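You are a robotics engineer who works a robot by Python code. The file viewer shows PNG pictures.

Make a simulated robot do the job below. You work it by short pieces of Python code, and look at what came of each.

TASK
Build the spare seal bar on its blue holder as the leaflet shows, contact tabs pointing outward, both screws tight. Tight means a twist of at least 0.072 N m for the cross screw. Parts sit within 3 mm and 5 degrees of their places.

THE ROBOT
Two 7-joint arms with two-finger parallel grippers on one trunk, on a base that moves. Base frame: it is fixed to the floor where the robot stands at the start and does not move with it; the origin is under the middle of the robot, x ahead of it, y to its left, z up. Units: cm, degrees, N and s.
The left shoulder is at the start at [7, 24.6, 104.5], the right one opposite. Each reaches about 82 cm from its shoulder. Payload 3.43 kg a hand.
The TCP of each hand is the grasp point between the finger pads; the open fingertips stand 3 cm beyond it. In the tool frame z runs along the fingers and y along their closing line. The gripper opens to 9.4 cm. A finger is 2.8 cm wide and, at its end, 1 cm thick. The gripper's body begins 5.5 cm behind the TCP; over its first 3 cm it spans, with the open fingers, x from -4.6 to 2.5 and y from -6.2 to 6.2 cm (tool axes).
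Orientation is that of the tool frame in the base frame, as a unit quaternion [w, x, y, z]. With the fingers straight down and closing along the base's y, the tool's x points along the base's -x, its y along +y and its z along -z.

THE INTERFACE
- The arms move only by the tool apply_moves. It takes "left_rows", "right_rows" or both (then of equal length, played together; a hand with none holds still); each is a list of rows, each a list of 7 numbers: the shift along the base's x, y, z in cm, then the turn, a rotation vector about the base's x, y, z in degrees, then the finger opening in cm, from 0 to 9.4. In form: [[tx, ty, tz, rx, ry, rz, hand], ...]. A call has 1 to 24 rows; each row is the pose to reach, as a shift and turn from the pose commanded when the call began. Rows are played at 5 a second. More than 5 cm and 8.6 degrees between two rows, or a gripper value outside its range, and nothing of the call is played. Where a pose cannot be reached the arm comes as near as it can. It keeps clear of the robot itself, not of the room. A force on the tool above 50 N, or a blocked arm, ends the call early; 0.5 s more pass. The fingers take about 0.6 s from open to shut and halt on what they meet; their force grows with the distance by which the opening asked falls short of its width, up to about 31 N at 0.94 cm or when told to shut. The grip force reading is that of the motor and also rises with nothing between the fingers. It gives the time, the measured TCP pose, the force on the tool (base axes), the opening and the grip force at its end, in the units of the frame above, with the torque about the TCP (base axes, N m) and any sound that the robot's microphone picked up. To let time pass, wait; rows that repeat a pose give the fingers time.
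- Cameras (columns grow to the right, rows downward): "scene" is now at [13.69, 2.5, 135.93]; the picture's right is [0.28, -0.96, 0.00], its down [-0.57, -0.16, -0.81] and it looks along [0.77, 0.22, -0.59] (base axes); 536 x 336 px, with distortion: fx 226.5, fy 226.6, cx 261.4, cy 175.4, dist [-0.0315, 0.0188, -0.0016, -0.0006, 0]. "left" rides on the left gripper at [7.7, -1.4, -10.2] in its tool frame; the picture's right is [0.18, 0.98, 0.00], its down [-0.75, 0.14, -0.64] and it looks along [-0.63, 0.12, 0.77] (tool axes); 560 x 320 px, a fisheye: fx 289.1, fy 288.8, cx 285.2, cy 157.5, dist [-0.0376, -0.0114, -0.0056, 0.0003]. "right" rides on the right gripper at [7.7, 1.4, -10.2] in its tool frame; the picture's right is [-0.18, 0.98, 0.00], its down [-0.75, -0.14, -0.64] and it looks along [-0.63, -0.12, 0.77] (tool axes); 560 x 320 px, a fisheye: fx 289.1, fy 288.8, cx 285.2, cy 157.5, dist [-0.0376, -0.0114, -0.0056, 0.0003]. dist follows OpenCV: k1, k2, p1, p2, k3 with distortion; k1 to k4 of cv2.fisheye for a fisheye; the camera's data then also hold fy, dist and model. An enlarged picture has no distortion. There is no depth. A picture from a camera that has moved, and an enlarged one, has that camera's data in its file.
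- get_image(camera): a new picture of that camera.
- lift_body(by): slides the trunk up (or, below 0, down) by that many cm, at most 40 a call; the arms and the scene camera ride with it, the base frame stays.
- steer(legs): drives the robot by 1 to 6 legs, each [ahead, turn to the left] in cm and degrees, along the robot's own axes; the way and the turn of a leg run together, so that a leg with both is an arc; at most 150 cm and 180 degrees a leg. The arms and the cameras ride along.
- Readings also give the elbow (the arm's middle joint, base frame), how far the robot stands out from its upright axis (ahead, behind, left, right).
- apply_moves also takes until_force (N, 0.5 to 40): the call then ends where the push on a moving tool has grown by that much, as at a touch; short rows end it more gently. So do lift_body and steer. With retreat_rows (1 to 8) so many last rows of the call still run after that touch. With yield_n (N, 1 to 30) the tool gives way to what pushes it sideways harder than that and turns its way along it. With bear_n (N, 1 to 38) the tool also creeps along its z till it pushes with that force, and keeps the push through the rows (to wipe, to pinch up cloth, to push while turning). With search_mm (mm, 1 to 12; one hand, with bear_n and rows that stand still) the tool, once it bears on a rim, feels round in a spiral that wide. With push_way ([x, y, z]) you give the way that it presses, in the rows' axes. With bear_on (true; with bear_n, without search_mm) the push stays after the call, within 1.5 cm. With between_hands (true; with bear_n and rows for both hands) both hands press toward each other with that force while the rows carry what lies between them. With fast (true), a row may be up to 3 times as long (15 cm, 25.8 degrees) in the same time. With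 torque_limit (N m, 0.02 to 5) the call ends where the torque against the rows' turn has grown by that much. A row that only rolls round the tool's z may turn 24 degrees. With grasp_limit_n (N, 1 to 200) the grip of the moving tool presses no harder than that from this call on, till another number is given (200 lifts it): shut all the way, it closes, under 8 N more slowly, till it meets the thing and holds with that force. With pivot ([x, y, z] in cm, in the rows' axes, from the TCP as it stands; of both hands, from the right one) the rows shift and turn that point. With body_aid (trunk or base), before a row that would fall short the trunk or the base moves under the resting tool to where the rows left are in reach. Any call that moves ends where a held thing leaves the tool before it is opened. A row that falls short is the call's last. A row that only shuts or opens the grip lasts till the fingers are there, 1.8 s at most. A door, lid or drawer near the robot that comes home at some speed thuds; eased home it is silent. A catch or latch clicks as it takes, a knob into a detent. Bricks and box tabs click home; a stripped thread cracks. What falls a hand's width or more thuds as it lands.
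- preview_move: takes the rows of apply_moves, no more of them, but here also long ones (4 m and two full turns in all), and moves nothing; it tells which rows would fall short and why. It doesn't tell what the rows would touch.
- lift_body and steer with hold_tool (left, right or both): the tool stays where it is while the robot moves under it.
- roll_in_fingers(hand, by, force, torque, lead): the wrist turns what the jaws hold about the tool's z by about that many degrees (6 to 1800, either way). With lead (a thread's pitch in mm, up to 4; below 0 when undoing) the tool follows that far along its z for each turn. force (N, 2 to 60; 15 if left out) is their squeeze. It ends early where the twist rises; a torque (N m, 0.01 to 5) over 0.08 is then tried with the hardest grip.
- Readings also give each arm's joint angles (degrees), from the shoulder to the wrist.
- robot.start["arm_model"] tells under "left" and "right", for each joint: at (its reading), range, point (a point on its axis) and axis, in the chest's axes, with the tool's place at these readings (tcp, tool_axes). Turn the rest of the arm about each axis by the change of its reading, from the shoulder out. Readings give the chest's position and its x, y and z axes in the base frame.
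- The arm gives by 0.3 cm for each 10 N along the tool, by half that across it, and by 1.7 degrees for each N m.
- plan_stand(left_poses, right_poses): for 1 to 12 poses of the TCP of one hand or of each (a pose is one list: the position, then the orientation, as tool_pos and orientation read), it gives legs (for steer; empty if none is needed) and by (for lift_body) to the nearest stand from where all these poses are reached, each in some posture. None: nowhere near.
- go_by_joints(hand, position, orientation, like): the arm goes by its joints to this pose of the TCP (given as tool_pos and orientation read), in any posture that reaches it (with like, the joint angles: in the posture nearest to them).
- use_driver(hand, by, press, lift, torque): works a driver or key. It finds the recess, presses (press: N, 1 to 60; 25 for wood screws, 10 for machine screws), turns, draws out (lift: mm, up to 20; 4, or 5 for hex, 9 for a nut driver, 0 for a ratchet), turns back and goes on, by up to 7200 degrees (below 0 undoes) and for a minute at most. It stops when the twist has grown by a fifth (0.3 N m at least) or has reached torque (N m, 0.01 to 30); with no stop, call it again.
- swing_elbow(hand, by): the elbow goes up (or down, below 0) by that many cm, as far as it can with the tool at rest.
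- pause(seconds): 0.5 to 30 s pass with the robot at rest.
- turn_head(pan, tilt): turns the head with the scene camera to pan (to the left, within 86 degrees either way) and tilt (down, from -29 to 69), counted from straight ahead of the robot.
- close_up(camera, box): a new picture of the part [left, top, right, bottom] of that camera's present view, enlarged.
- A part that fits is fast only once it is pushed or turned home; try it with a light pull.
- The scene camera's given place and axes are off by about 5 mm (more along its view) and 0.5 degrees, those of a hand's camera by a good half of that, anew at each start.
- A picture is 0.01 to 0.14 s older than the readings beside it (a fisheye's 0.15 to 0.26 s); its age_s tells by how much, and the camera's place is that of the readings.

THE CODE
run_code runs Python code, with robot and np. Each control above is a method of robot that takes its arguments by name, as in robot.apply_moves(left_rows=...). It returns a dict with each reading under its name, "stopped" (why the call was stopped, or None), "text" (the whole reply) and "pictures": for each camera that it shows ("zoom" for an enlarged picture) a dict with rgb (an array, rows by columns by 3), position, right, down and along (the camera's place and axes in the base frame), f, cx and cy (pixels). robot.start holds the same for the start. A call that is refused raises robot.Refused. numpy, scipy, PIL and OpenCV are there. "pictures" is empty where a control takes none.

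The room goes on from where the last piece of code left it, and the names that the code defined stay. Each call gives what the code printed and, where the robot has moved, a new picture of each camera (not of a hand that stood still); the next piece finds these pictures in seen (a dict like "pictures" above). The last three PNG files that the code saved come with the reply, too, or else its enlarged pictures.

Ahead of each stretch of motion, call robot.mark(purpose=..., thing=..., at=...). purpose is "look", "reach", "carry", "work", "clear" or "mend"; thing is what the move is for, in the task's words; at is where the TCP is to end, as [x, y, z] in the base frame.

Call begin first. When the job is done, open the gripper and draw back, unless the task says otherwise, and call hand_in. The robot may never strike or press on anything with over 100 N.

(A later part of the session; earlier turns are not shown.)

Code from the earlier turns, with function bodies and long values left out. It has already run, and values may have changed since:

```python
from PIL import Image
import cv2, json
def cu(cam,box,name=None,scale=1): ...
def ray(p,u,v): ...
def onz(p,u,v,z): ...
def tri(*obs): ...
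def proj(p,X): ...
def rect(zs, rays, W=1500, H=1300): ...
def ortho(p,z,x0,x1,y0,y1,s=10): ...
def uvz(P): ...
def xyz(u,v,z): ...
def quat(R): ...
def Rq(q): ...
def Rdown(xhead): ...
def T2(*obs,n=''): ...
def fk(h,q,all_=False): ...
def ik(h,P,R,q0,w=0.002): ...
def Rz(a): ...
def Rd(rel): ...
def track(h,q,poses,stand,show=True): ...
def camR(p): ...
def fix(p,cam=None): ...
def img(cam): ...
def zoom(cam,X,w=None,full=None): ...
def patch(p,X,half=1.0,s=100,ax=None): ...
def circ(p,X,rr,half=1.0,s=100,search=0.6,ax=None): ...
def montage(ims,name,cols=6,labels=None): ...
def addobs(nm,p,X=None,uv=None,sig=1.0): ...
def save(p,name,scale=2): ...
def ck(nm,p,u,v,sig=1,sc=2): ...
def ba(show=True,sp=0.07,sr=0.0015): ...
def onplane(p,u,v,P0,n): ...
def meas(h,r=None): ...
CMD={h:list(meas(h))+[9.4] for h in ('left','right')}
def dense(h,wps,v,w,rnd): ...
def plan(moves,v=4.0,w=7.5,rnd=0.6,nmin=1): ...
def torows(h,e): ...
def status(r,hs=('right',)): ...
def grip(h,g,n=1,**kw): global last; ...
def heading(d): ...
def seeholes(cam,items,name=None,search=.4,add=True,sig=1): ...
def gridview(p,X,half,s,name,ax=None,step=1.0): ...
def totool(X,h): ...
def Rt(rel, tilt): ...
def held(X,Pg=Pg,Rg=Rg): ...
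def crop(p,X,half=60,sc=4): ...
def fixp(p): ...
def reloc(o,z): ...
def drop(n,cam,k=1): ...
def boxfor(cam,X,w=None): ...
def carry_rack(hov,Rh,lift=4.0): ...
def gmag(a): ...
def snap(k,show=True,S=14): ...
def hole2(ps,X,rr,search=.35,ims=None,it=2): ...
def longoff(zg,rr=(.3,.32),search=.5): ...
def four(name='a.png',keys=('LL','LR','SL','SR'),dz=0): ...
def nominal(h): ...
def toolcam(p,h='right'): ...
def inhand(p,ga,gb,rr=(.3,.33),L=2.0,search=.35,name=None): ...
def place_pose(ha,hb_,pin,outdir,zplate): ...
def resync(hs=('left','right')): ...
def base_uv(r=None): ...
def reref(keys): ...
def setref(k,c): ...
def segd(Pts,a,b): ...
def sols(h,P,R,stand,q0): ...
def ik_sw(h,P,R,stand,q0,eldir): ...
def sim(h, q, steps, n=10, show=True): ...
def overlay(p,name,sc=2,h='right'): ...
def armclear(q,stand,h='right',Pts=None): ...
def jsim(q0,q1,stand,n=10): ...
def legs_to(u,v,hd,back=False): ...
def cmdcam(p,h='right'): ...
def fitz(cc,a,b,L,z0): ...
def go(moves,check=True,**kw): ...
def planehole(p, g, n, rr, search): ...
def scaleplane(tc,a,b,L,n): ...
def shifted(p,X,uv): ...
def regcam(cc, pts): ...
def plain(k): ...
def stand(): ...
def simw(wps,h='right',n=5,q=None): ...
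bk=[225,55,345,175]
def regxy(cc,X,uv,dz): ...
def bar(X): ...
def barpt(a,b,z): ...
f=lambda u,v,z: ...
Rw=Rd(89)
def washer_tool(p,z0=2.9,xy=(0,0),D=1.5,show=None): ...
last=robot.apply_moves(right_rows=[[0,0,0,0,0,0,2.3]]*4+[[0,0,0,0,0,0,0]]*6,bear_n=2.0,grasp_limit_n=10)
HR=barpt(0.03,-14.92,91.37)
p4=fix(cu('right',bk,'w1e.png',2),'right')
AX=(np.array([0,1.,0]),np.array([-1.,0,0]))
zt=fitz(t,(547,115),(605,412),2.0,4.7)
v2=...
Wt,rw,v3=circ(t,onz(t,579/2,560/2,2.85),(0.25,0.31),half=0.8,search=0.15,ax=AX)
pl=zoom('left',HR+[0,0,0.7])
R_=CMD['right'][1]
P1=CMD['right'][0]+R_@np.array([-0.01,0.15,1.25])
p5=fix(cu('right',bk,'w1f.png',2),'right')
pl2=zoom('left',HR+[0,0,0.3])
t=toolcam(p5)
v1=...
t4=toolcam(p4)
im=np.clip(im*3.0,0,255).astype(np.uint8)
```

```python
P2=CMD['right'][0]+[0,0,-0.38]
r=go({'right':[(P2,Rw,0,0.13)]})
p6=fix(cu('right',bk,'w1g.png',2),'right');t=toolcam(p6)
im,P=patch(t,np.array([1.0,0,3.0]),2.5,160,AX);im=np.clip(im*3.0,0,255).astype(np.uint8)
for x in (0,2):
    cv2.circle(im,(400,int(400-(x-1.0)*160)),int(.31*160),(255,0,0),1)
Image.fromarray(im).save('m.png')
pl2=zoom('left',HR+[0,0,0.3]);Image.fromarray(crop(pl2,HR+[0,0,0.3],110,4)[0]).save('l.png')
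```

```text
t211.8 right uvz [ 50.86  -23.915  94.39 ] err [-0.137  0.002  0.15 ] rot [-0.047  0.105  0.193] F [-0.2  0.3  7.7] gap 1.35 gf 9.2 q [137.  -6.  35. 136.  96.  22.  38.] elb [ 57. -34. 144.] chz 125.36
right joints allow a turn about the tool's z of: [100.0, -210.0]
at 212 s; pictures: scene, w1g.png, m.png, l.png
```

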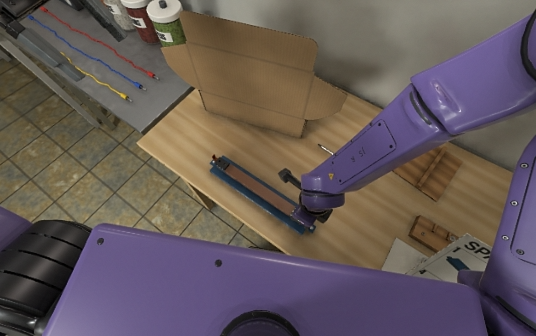

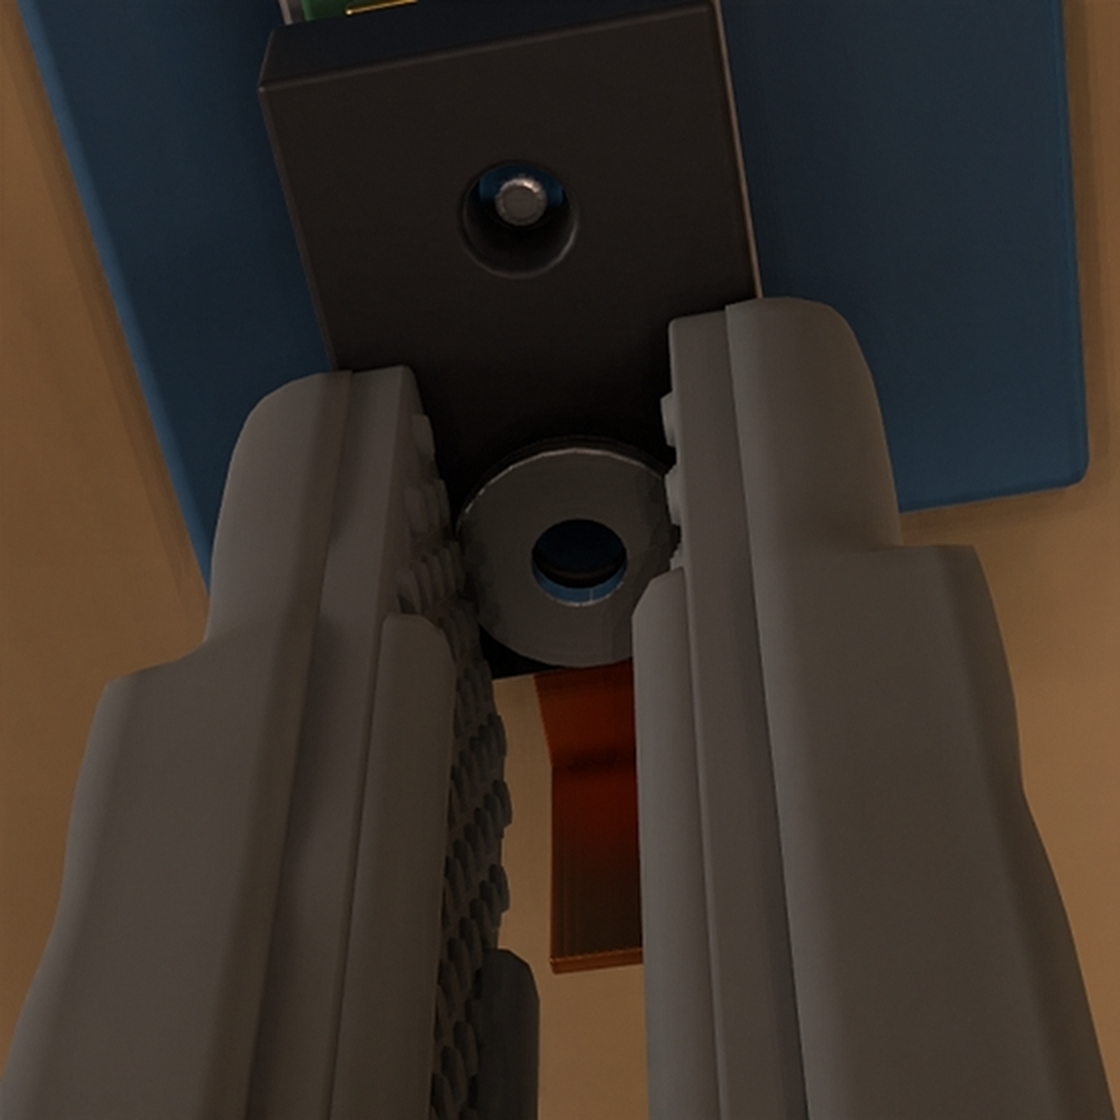

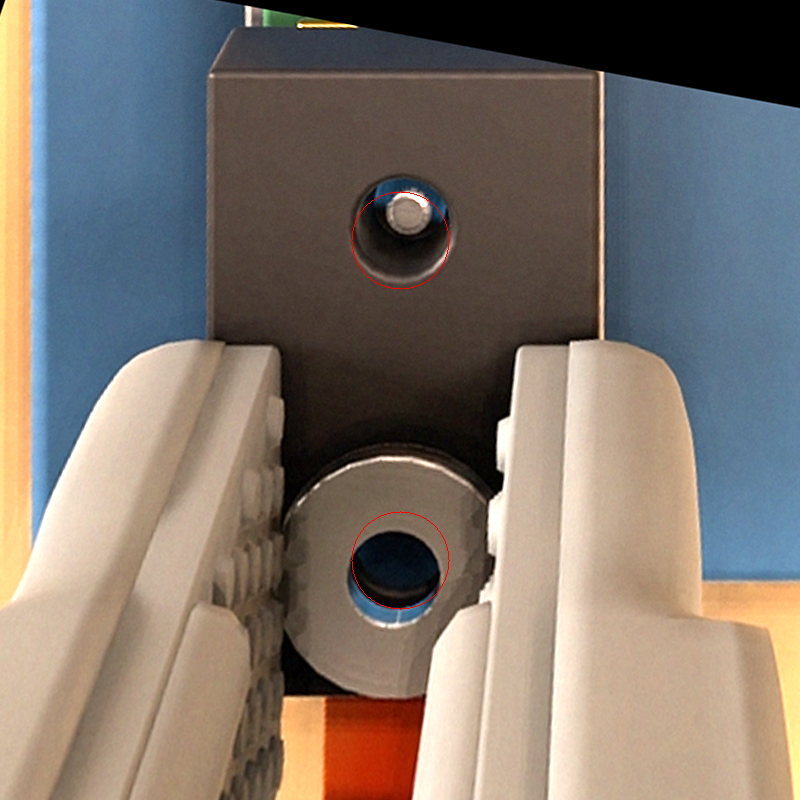

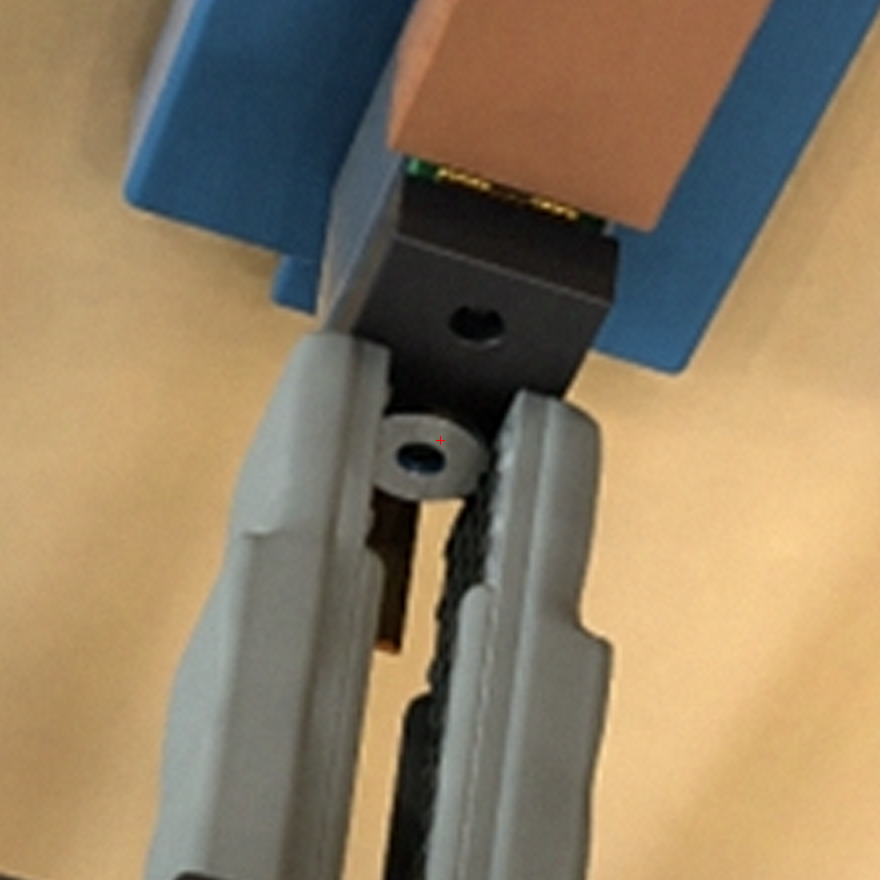

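```python
robot.mark(purpose='clear',thing='first washer',at=[float(x) for x in HR+[0,0,6]])
R_=CMD['right'][1];P2=CMD['right'][0].copy()
P3=P2+R_@np.array([0.03,0.03,-0.24])
r=go({'right':[(P3,Rw,0,0.25)]})
r=grip('right',2.1,n=2)
p7=fix(cu('right',bk,'w1h.png',2),'right');t=toolcam(p7)
im,P=patch(t,np.array([1.0,0,3.15]),2.5,160,AX);im=np.clip(im*3.0,0,255).astype(np.uint8)
for x in (0,2):
    cv2.circle(im,(400,int(400-(x-1.0)*160)),int(.31*160),(255,0,0),1)
Image.fromarray(im).save('m.png')
```

```text
t212.5 right uvz [ 50.866 -23.908  94.39 ] err [-0.161 -0.02  -0.09 ] rot [-0.047  0.105  0.193] F [-0.7  0.1  1.4] gap 1.35 gf 9.0 q [137.  -6.  35. 136.  96.  23.  38.] elb [ 57. -35. 145.] chz 125.3
right joints allow a turn about the tool's z of: [100.0, -210.0]
t213.3 right uvz [ 50.894 -23.892  94.39 ] err [-0.134 -0.003 -0.09 ] rot [-0.209 -0.094  0.089] F [ 1.9 -0.4  0.9] gap 2.06 gf 0.1 q [137.  -6.  35. 136.  96.  23.  38.] elb [ 56. -35. 145.] chz 125.31
right joints allow a turn about the tool's z of: [100.0, -210.0]
at 213 s; pictures: scene, right, w1h.png, m.png
```

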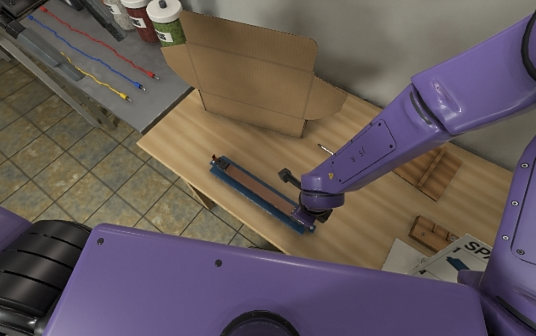

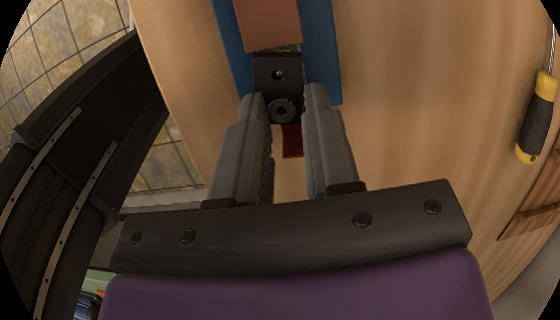

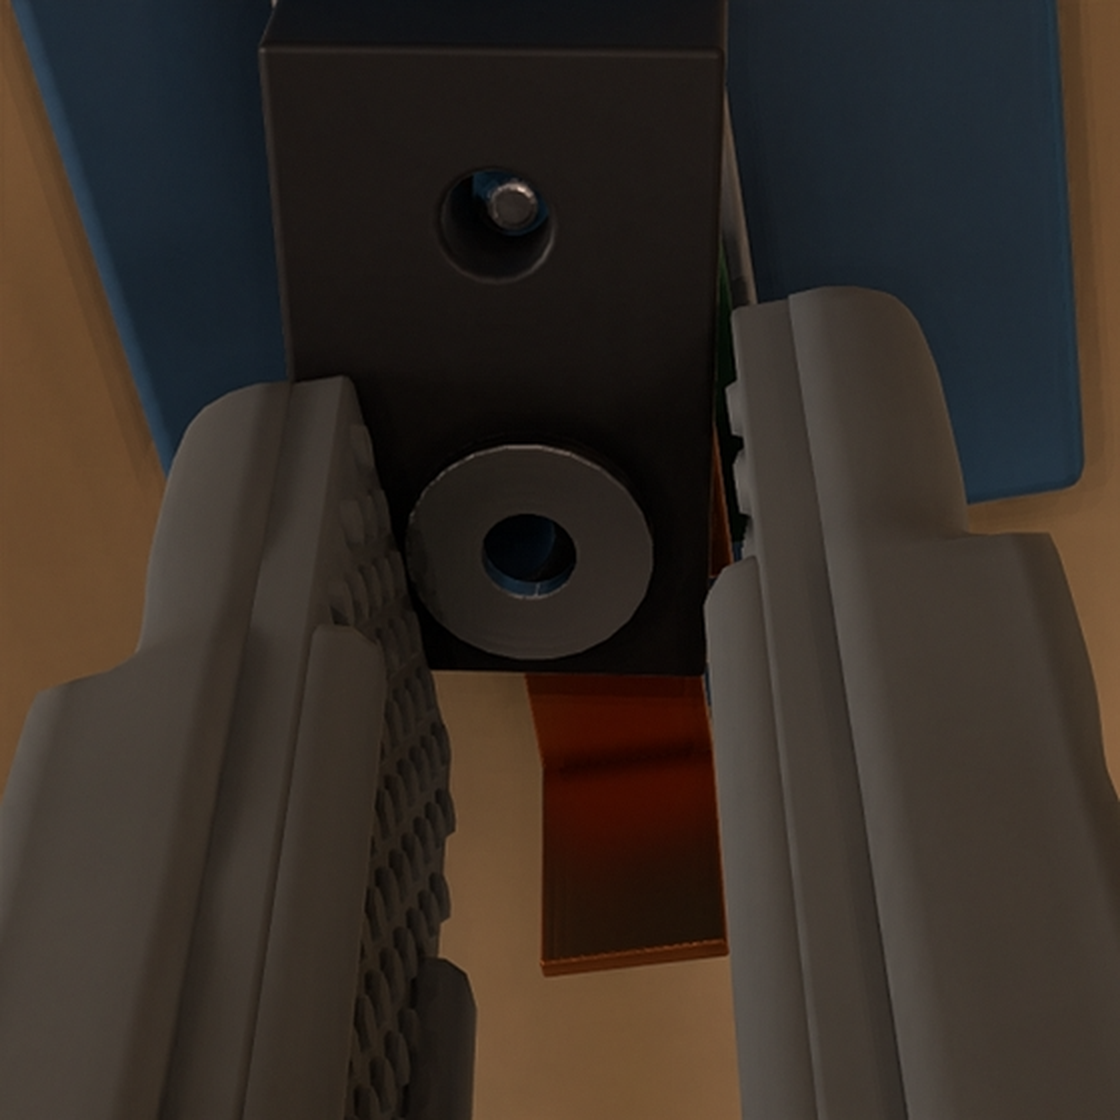

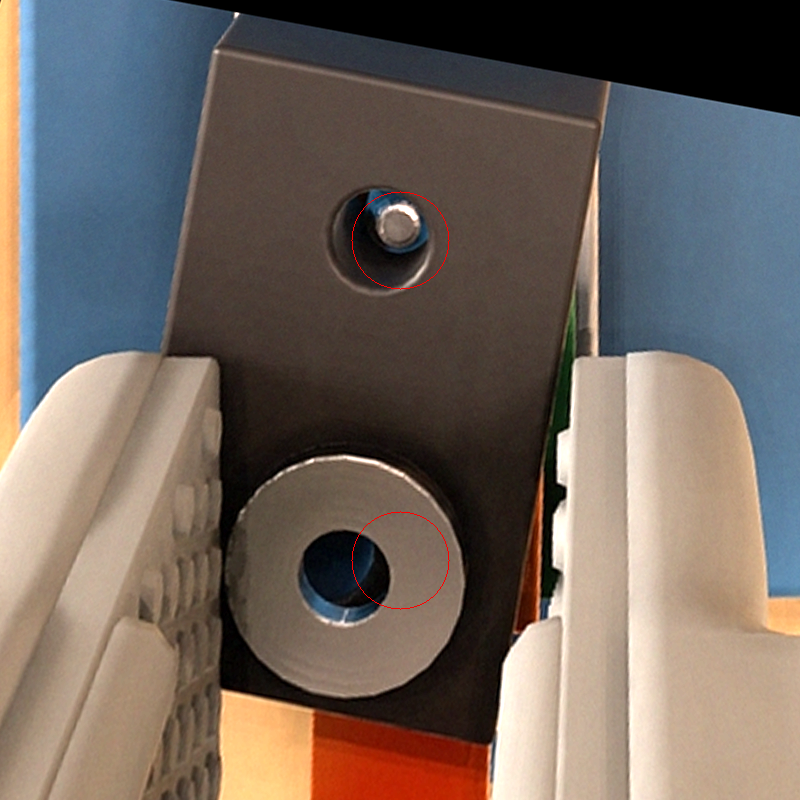

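```python
robot.mark(purpose='mend',thing='right block and washer',at=[float(x) for x in CMD['right'][0]])
r=grip('right',0,n=1,grasp_limit_n=6)
def topview(name,z=3.15,x0=1.0,box=bk,marks=((0,0),(2,0)),half=2.5,s=160,gain=3.0):
    p=fix(cu('right',box),'right');t=toolcam(p)
    im,P=patch(t,np.array([x0,0,z]),half,s,AX);im=np.clip(im*gain,0,255).astype(np.uint8);c=im.shape[0]//2
    for x,y in marks: cv2.circle(im,(int(c+y*s),int(c-(x-x0)*s)),int(.31*s),(255,0,0),1)
    Image.fromarray(im).save(name);return p
p8=topview('m.png')
```

```text
t214.9 right uvz [ 51.064 -23.985  94.48 ] err [ 0.036 -0.097  0.   ] rot [-0.162 -0.199  0.089] F [ 3.7 -2.4  3.1] gap 1.36 gf 6.5 q [137.  -6.  35. 136.  96.  23.  38.] elb [ 57. -35. 145.] chz 125.4
right joints allow a turn about the tool's z of: [100.0, -210.0]
at 215 s; pictures: scene, right, m.png
```

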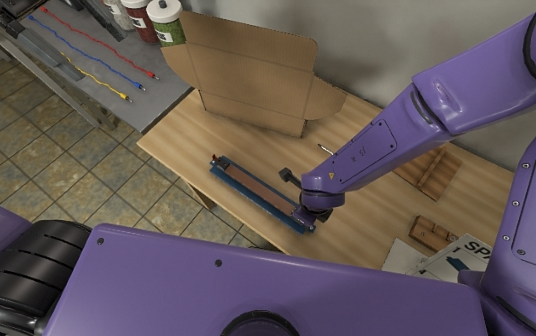

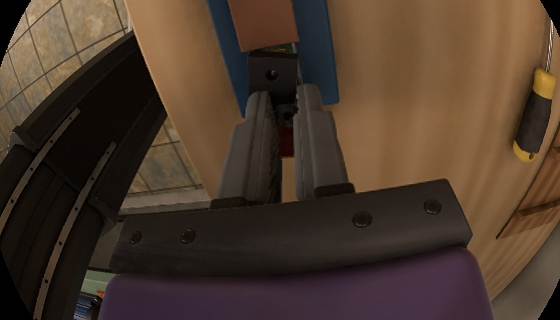

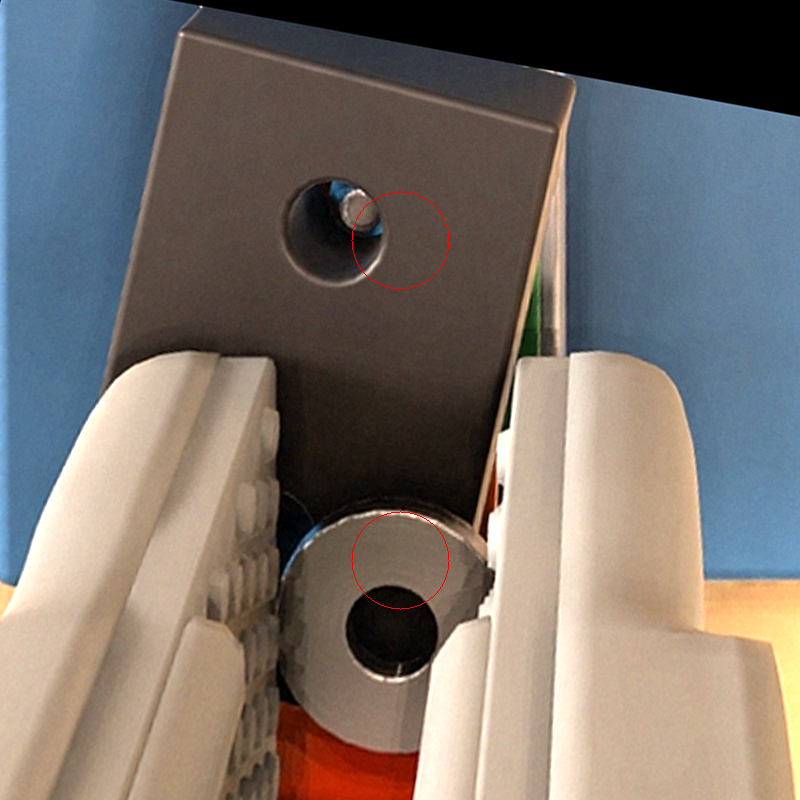

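```python
pl2=zoom('left',HR+[0,0,0.3]);Image.fromarray(crop(pl2,HR+[0,0,0.3],130,4)[0]).save('l.png')
p9=fix(cu('right',[200,10,360,170],'r.png',2),'right')
pS=zoom('scene',HR);Image.fromarray(crop(pS,HR,100,4)[0]).save('s.png')
print(last['text'])
```

```text
time: 214.9
left_tool_pos: [21.0, 43.22, 129.53]
left_orientation: [0.249, 0.326, 0.908, -0.087]
left_contact_force: [0.2, -0.6, 1.0]
left_mean force: [-0.01, -0.2, 0.11]
left_torque: [-0.03, -0.04, -0.04]
left_finger_gap: 9.38
left_finger_force: 0.0
left_joint angles: [155.0, 76.1, 50.2, 99.7, 7.7, -132.4, -25.1]
left_elbow: [-6.6, 25.85, 132.95]
right_tool_pos: [54.38, 15.02, 94.48]
right_orientation: [0.002, 0.425, 0.905, 0.001]
right_contact_force: [4.4, 0.6, 3.1]
right_mean force: [3.46, 1.28, 1.64]
right_torque: [0.03, -0.12, -0.09]
right_finger_gap: 1.36
right_finger_force: 6.5
right_joint angles: [137.2, -5.9, 34.8, 136.2, 96.1, 22.9, 38.2]
right_elbow: [65.55, 10.44, 145.01]
right joints allow a turn about the tool's z of: [100.0, -210.0]
trunk travel left (down, up): [-83.4, 0.6]
robot x, y, heading: [35.95, -6.58, 66.0]
stands out: [47.8, 27.2, 58.9, 30.9]
chest position: [35.89, -6.89, 125.4]
chest axes: [[0.408, 0.913, -0.0003], [-0.913, 0.408, 0.0004], [0.0005, 0.0002, 1.0]]
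head pan, tilt: [9.9, 66.0]
at 215 s; pictures: l.png, r.png, s.png
```

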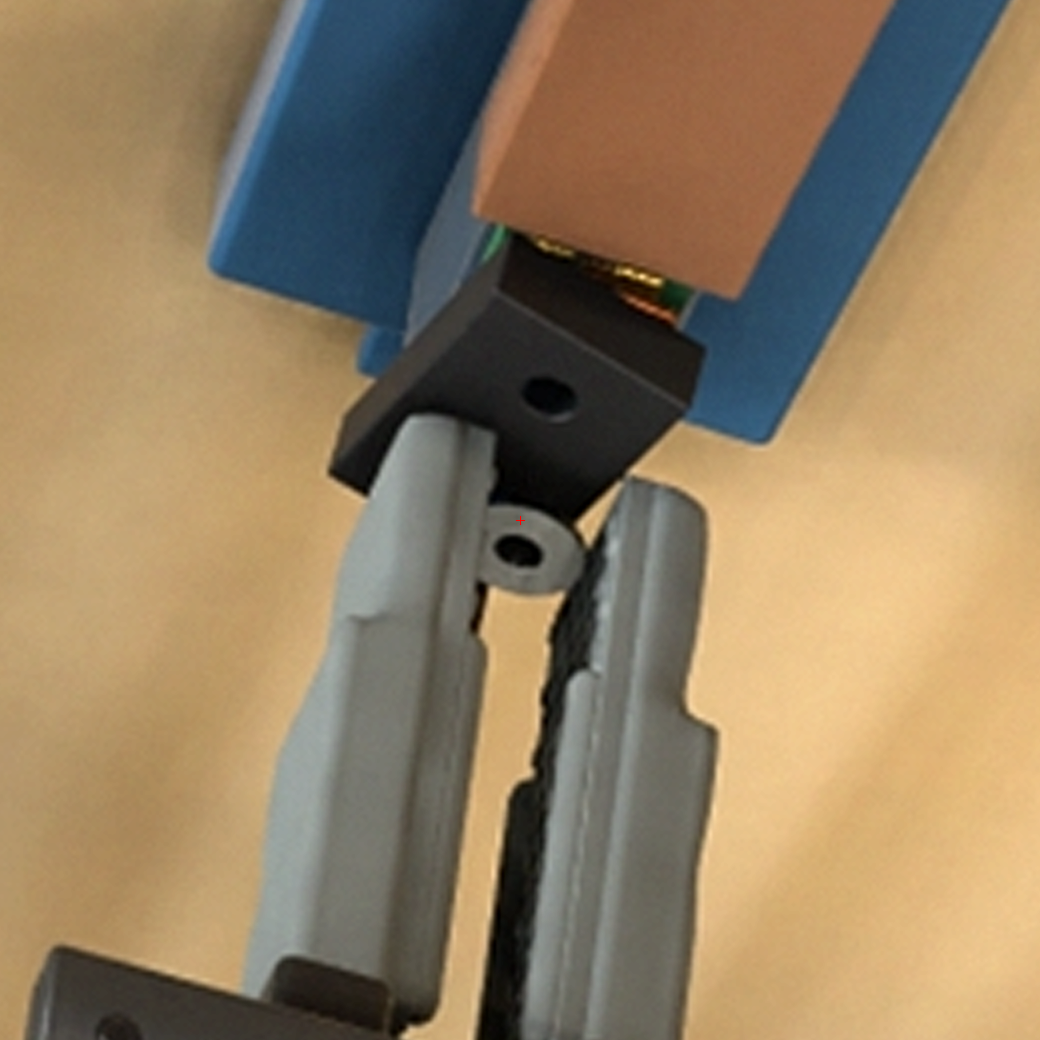

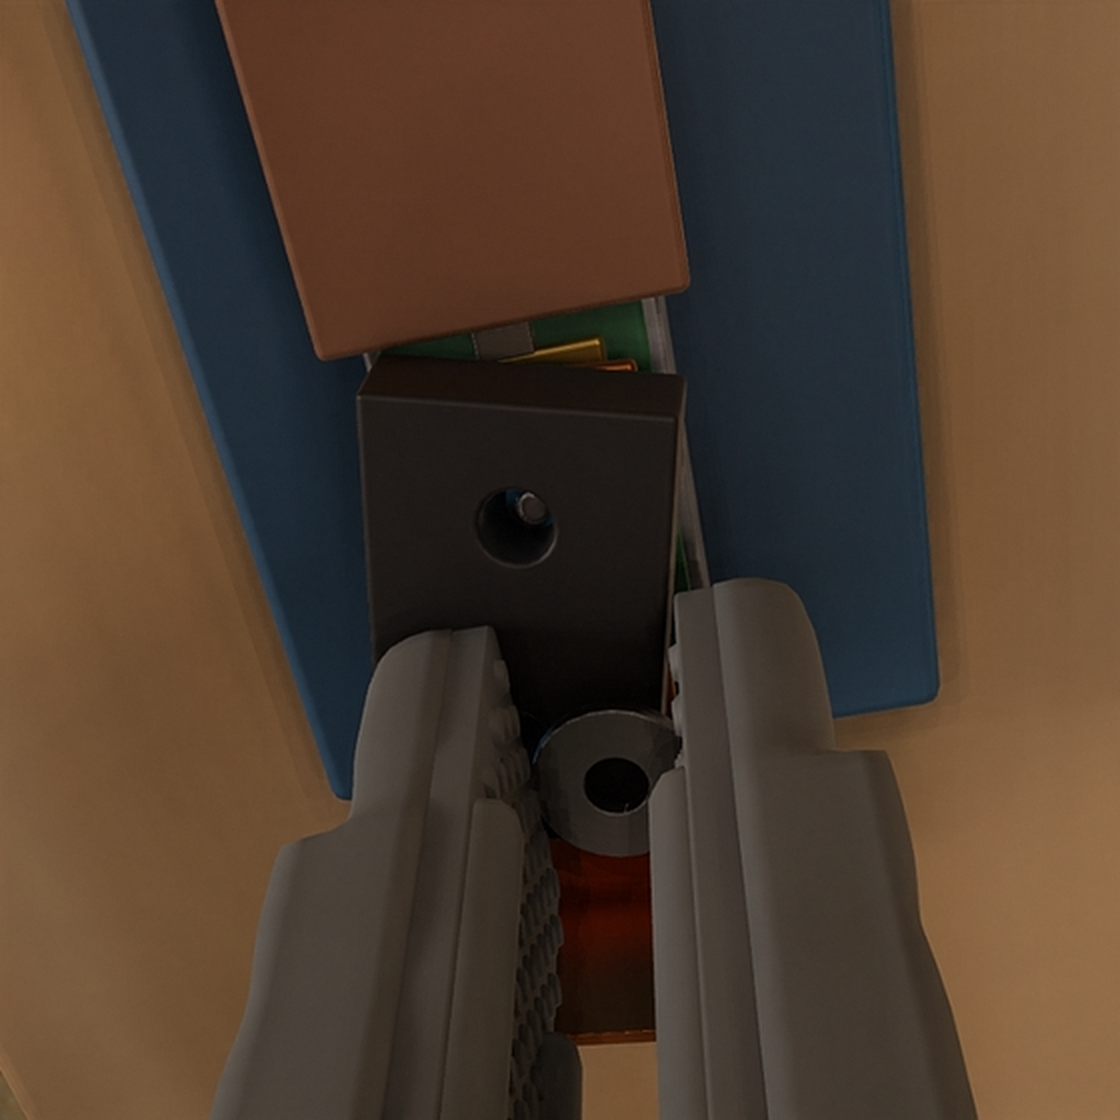

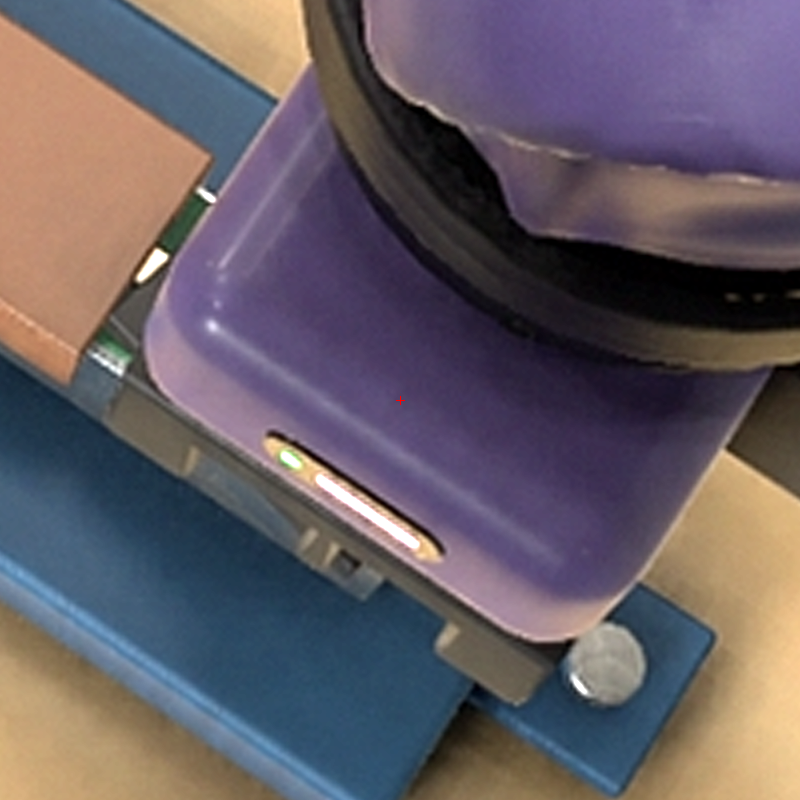

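```python
P0=CMD['right'][0].copy()
r=go({'right':[(P0+xyz(0.2,0,0.12),Rw,0,0.15),(P0+xyz(0.3,0,0.5),Rw,0,0.25),(P0+xyz(0.1,0,1.6),Rw,0,0.6)]},rnd=0.1)
p10=topview('m.png',z=4.7)
pl2=zoom('left',HR+[0,0,0.3]);Image.fromarray(crop(pl2,HR+[0,0,0.3],130,4)[0]).save('l.png')
```

```text
t216.5 right uvz [ 51.008 -23.911  96.05 ] err [-0.119 -0.023 -0.03 ] rot [ 0.     0.    -0.014] F [ 0.1 -0.1 -0.3] gap 1.36 gf 6.0 q [139.  -2.  36. 137.  99.  26.  33.] elb [ 57. -36. 146.] chz 125.44
right joints allow a turn about the tool's z of: [130.0, -200.0]
at 216 s; pictures: scene, right, m.png, l.png
```

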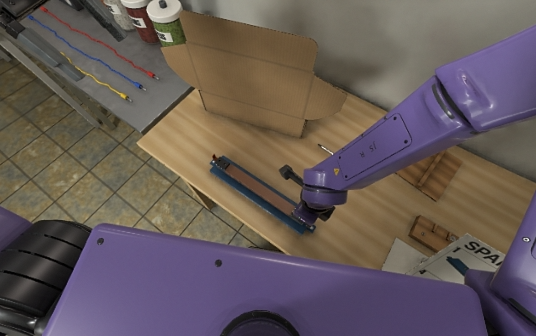

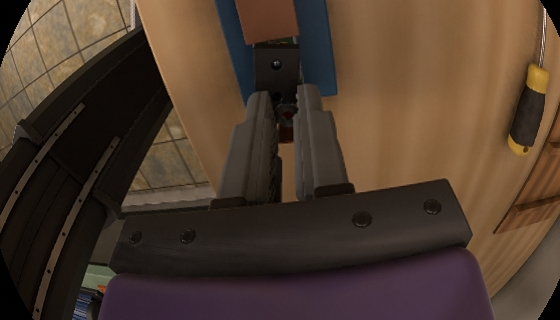

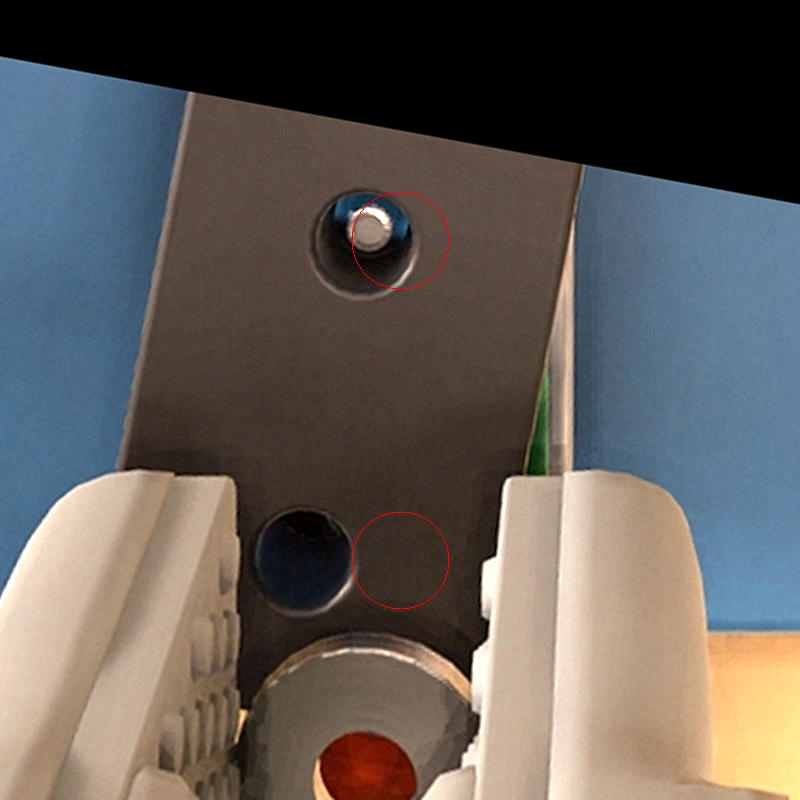

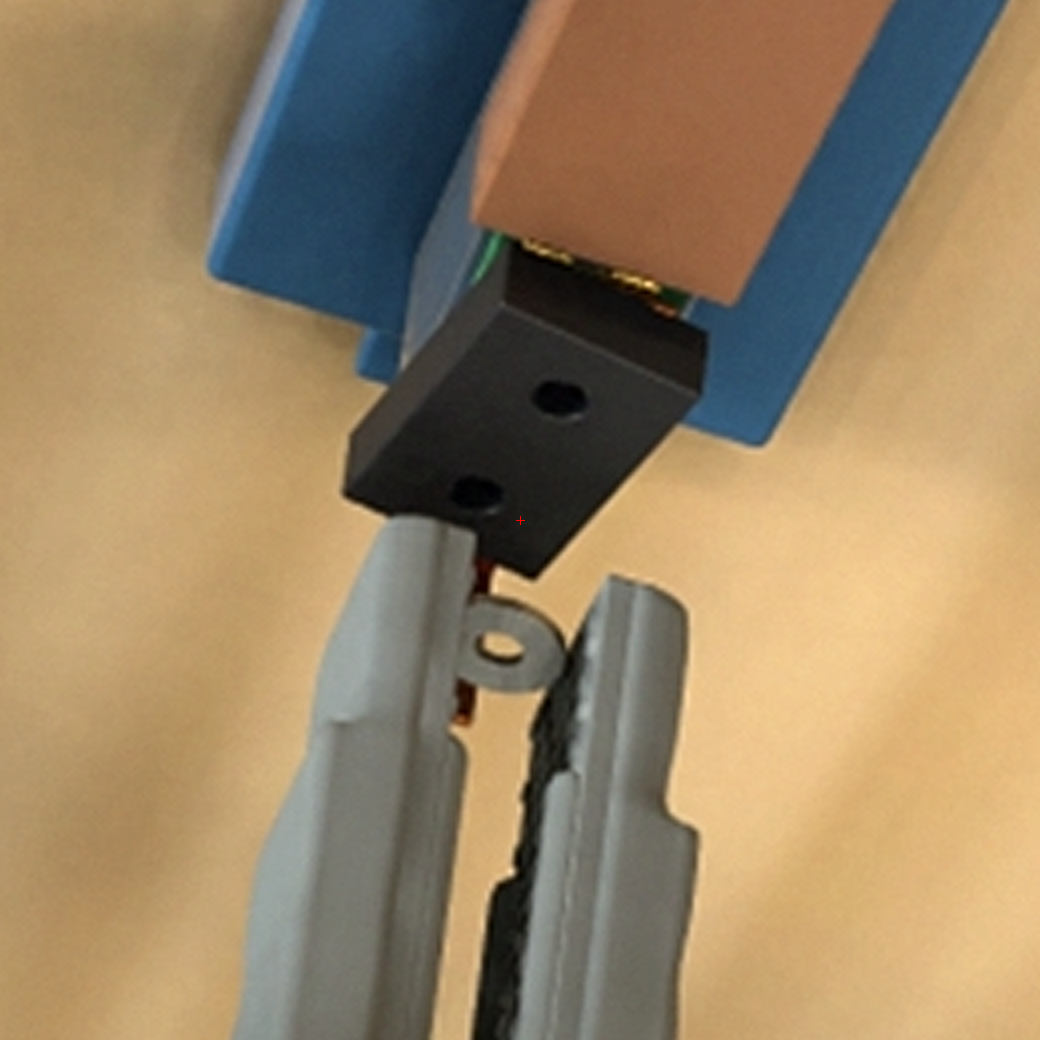

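```python
t=toolcam(p10)
Wt,rw,v3=circ(t,np.array([-0.27,-0.02,2.85]),(0.25,0.31),half=1.0,search=0.15,ax=AX);print(Wt,rw)
Ho,ro,v2=circ(t,np.array([0.03,-0.58,4.63]),(0.3,0.35),half=1.0,search=0.15,ax=AX);print(Ho,ro)
Hi,ri,v1=circ(t,np.array([2.0,-0.22,4.63]),(0.32,0.36),half=1.0,search=0.15,ax=AX);print(Hi,ri)
Image.fromarray(np.hstack([v1,v2,v3])).resize((1440,480)).save('m.png')
a=np.hstack([p4['rgb'][:, 140:420],p10['rgb'][:,140:420]]);Image.fromarray(np.clip(a*2.2,0,255).astype(np.uint8)).resize((1120,1120),Image.LANCZOS).save('r.png')
```

```text
[-0.265 -0.025  2.85 ] 0.28
[ 0.035 -0.595  4.63 ] 0.3
[ 2.015 -0.235  4.63 ] 0.32
at 216 s; pictures: m.png, r.png
```

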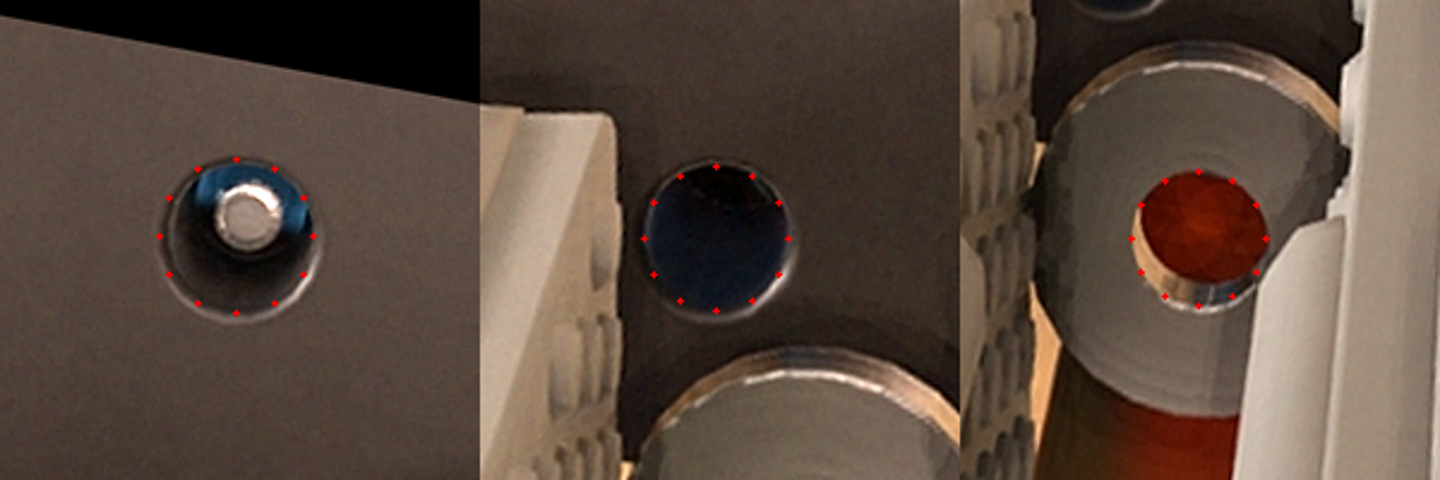

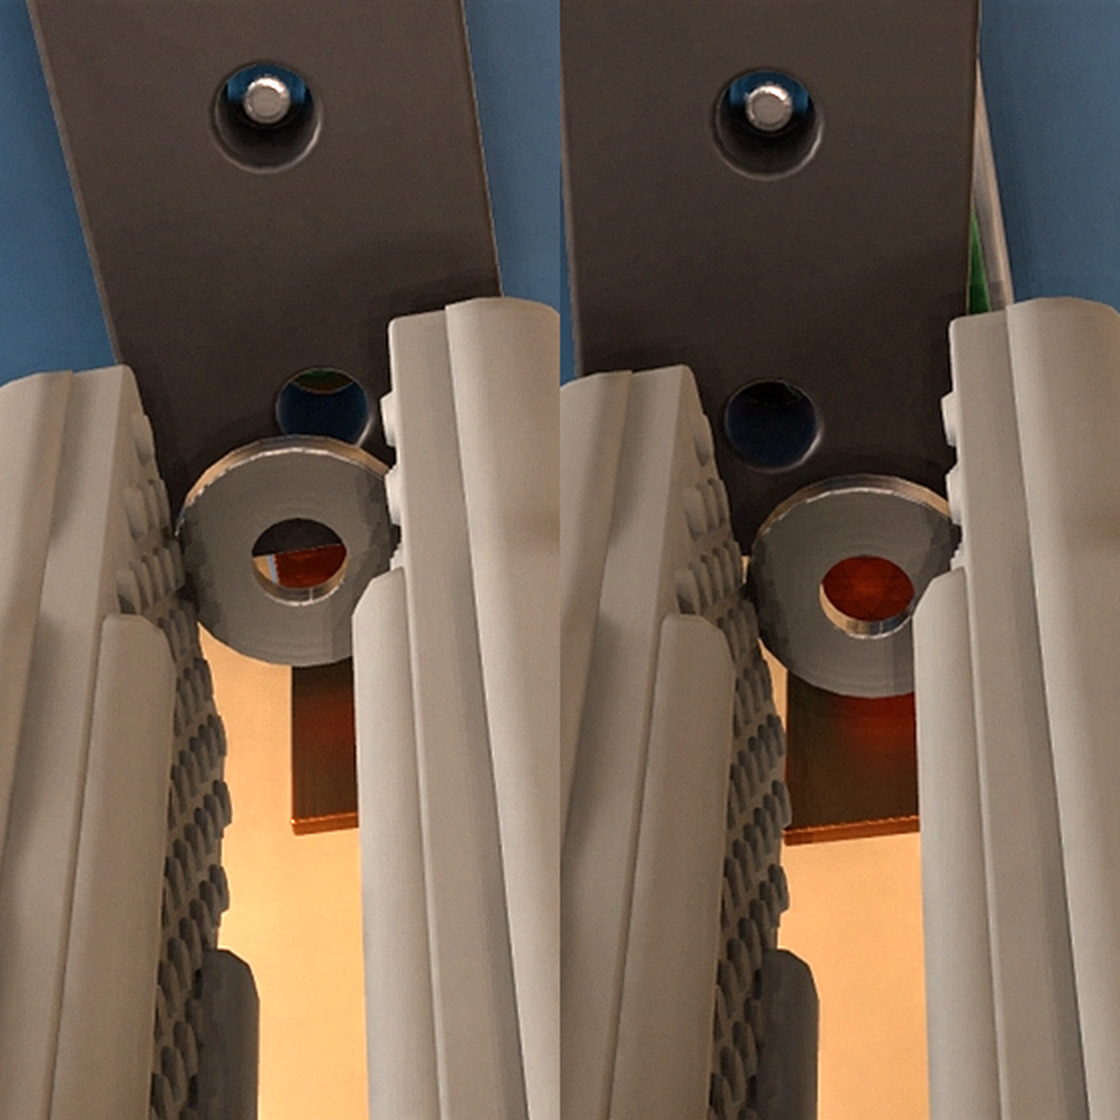

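```python
R_=CMD['right'][1];P0=CMD['right'][0].copy()
P1=P0+R_@np.array([0.28,-0.56,0]);P1[2]=94.66
r=go({'right':[(P1+[0,0,0.5],Rw,0,0.6),(P1,Rw,0,0.25)]},rnd=0.2)
p11=topview('m.png',z=3.23,marks=((-0.25,0),(1.72,0.36)))
pl2=zoom('left',HR+[0,0,0.3]);Image.fromarray(crop(pl2,HR+[0,0,0.3],100,5)[0]).save('l.png')
```

```text
t217.8 right uvz [ 50.29  -23.704  94.57 ] err [-0.282 -0.105 -0.09 ] rot [-0.104 -0.047 -0.014] F [0.1 0.7 0. ] gap 1.36 gf 6.3 q [137.  -6.  36. 136.  96.  24.  38.] elb [ 57. -35. 145.] chz 125.44
right joints allow a turn about the tool's z of: [100.0, -210.0]
at 218 s; pictures: scene, right, m.png, l.png
```

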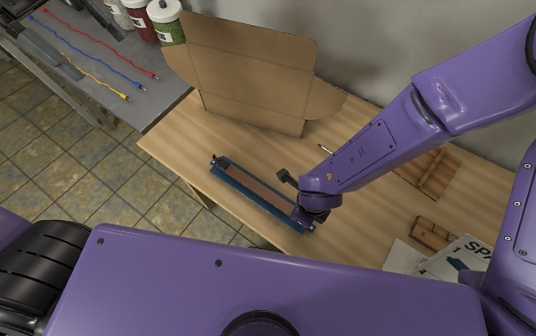

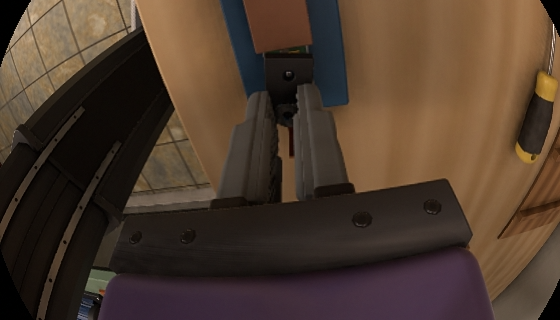

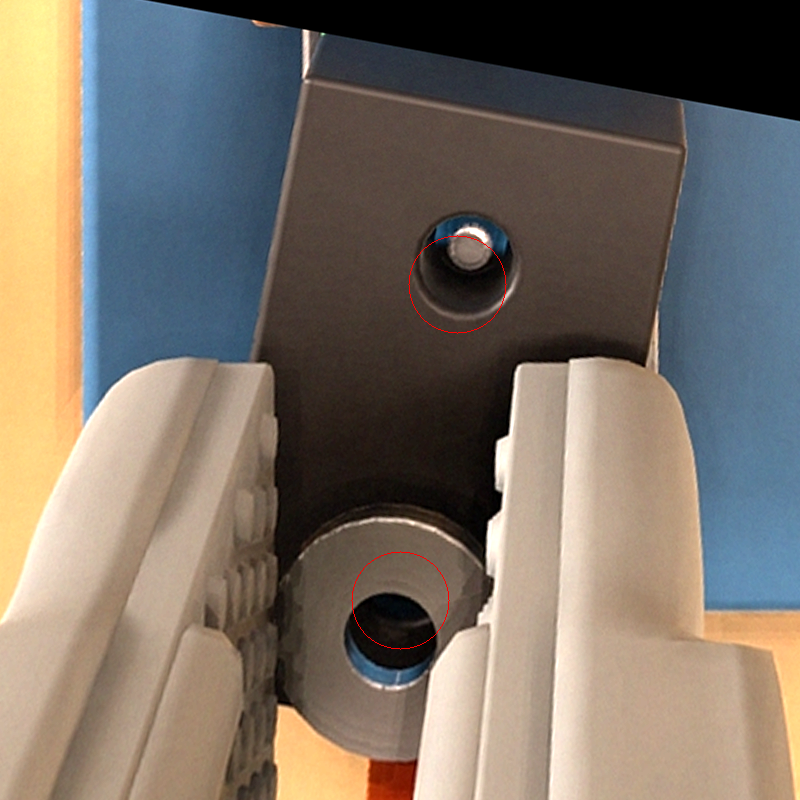

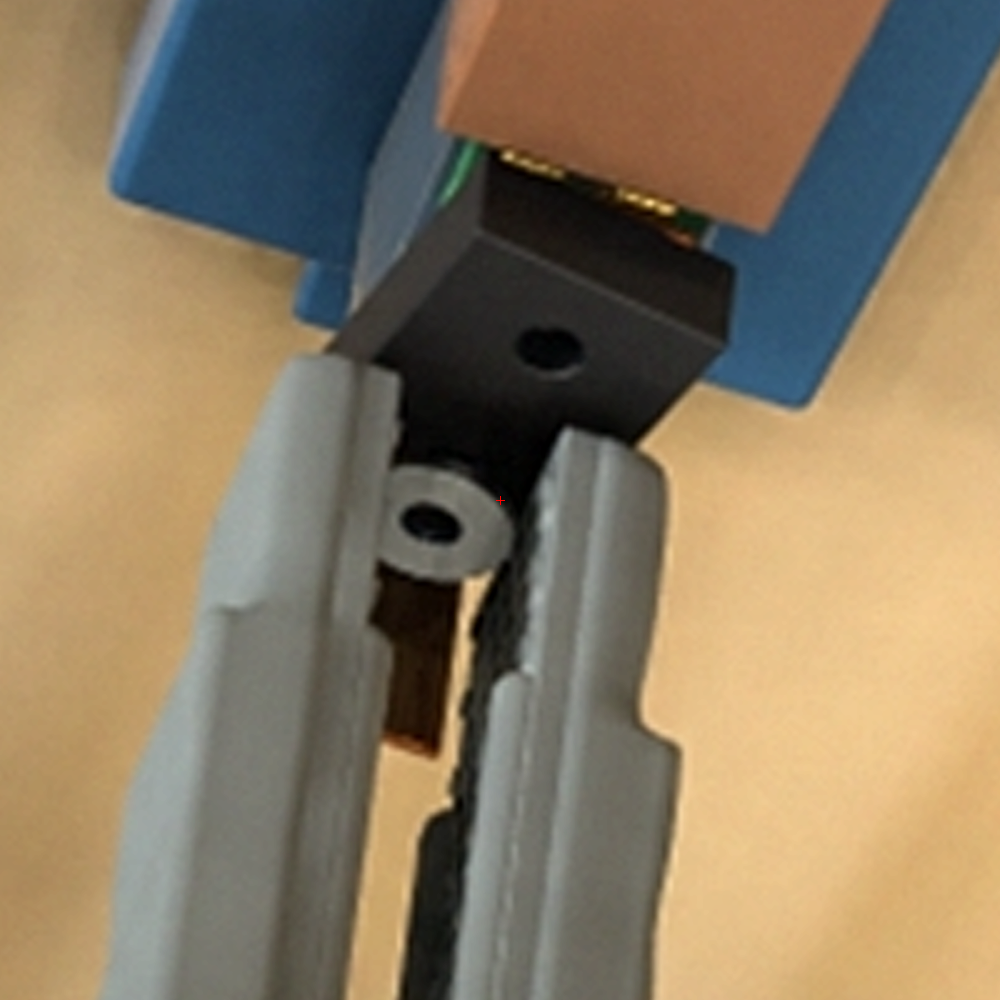

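```python
P1=CMD['right'][0]+R_@np.array([0.10,0.04,0.03])
r=go({'right':[(P1,Rw,0,0.25)]})
p12=topview('m.png',z=3.28,marks=((-0.286,-0.01),(1.685,0.365)))
```

```text
t218.6 right uvz [ 50.47  -23.555  94.43 ] err [-0.144 -0.056 -0.2  ] rot [-0.104 -0.047 -0.014] F [0.7 0.1 0.5] gap 1.36 gf 6.3 q [137.  -6.  36. 136.  96.  24.  38.] elb [ 57. -35. 145.] chz 125.44
right joints allow a turn about the tool's z of: [100.0, -210.0]
at 219 s; pictures: scene, m.png
```

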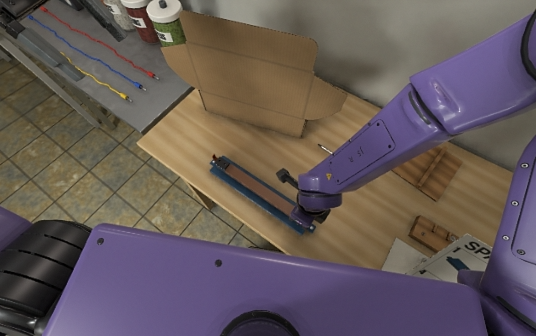

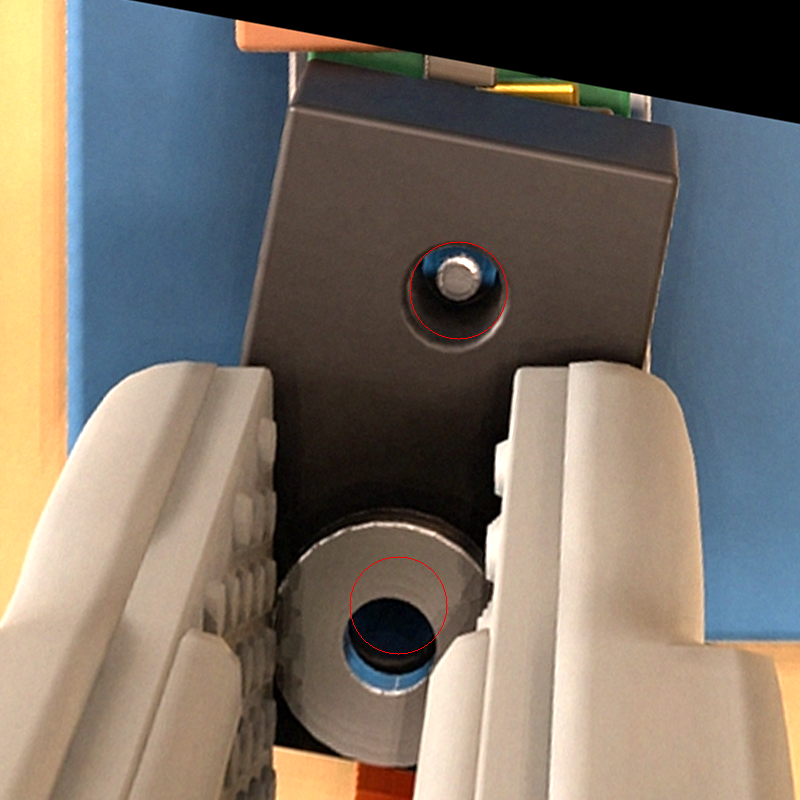

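```python
def prof(p,c,ang,z=3.2,xs=(-0.4,0.7),s=400):
    t=toolcam(p);a=np.radians(ang);e1=np.array([np.cos(a),np.sin(a),0]);e2=np.array([-np.sin(a),np.cos(a),0])
    C=onz(t,*proj(t,np.array(c)),z)
    X=np.linspace(*xs,60);Y=np.arange(-1.5*s,1.5*s)/s
    P=C+X[:,None,None]*e1+Y[None,:,None]*e2
    uv=proj(t,P.reshape(-1,3)).reshape(len(X),len(Y),2).astype(np.float32)
    im=cv2.remap(p['rgb'].astype(np.float32),uv[...,0],uv[...,1],cv2.INTER_CUBIC)
    return Y,im
out=[]
for nm,p,c,ang in (('p5',p5,(1.99,-0.03,3.4),0),('p6',p6,(2.07,0.02,3.0),0),('p7',p7,(2.0,-0.1,3.15),10),('p11',p11,(1.84,0.42,3.23),10.7),('p12',p12,(1.65,0.345,3.28),10.7)):
    Y,im=prof(p,c,ang);m=im.mean(0);g=m[:,0]-m[:,2]
    from scipy.ndimage import gaussian_filter1d as gf
    r_=gf(m[:,0],1.5);L=(Y>-1.32)&(Y<-1.15);Rr=(Y>1.15)&(Y<1.32)
    dg=gf(r_,2,order=1)
    print(nm,'left edge',Y[L][dg[L].argmax()],'right edge',Y[Rr][dg[Rr].argmin()],'w',Y[Rr][dg[Rr].argmin()]-Y[L][dg[L].argmax()],'peaks',Y[Rr][r_[Rr].argmax()]-Y[L][r_[L].argmax()])
    out.append(np.clip(im*3,0,255).astype(np.uint8))
Image.fromarray(np.vstack(out)).resize((1200,750)).save('m.png')
print(last.get('right_mean force'))
```

```text
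p5 left edge -1.2325 right edge 1.2525 w 2.485 peaks 2.4575
p6 left edge -1.2475 right edge 1.2725 w 2.52 peaks 2.4924999999999997
p7 left edge -1.265 right edge 1.2475 w 2.5125 peaks 2.4825
p11 left edge -1.225 right edge 1.23 w 2.455 peaks 2.425
p12 left edge -1.2425 right edge 1.2475 w 2.49 peaks 2.4575
None
at 219 s; pictures: m.png
```

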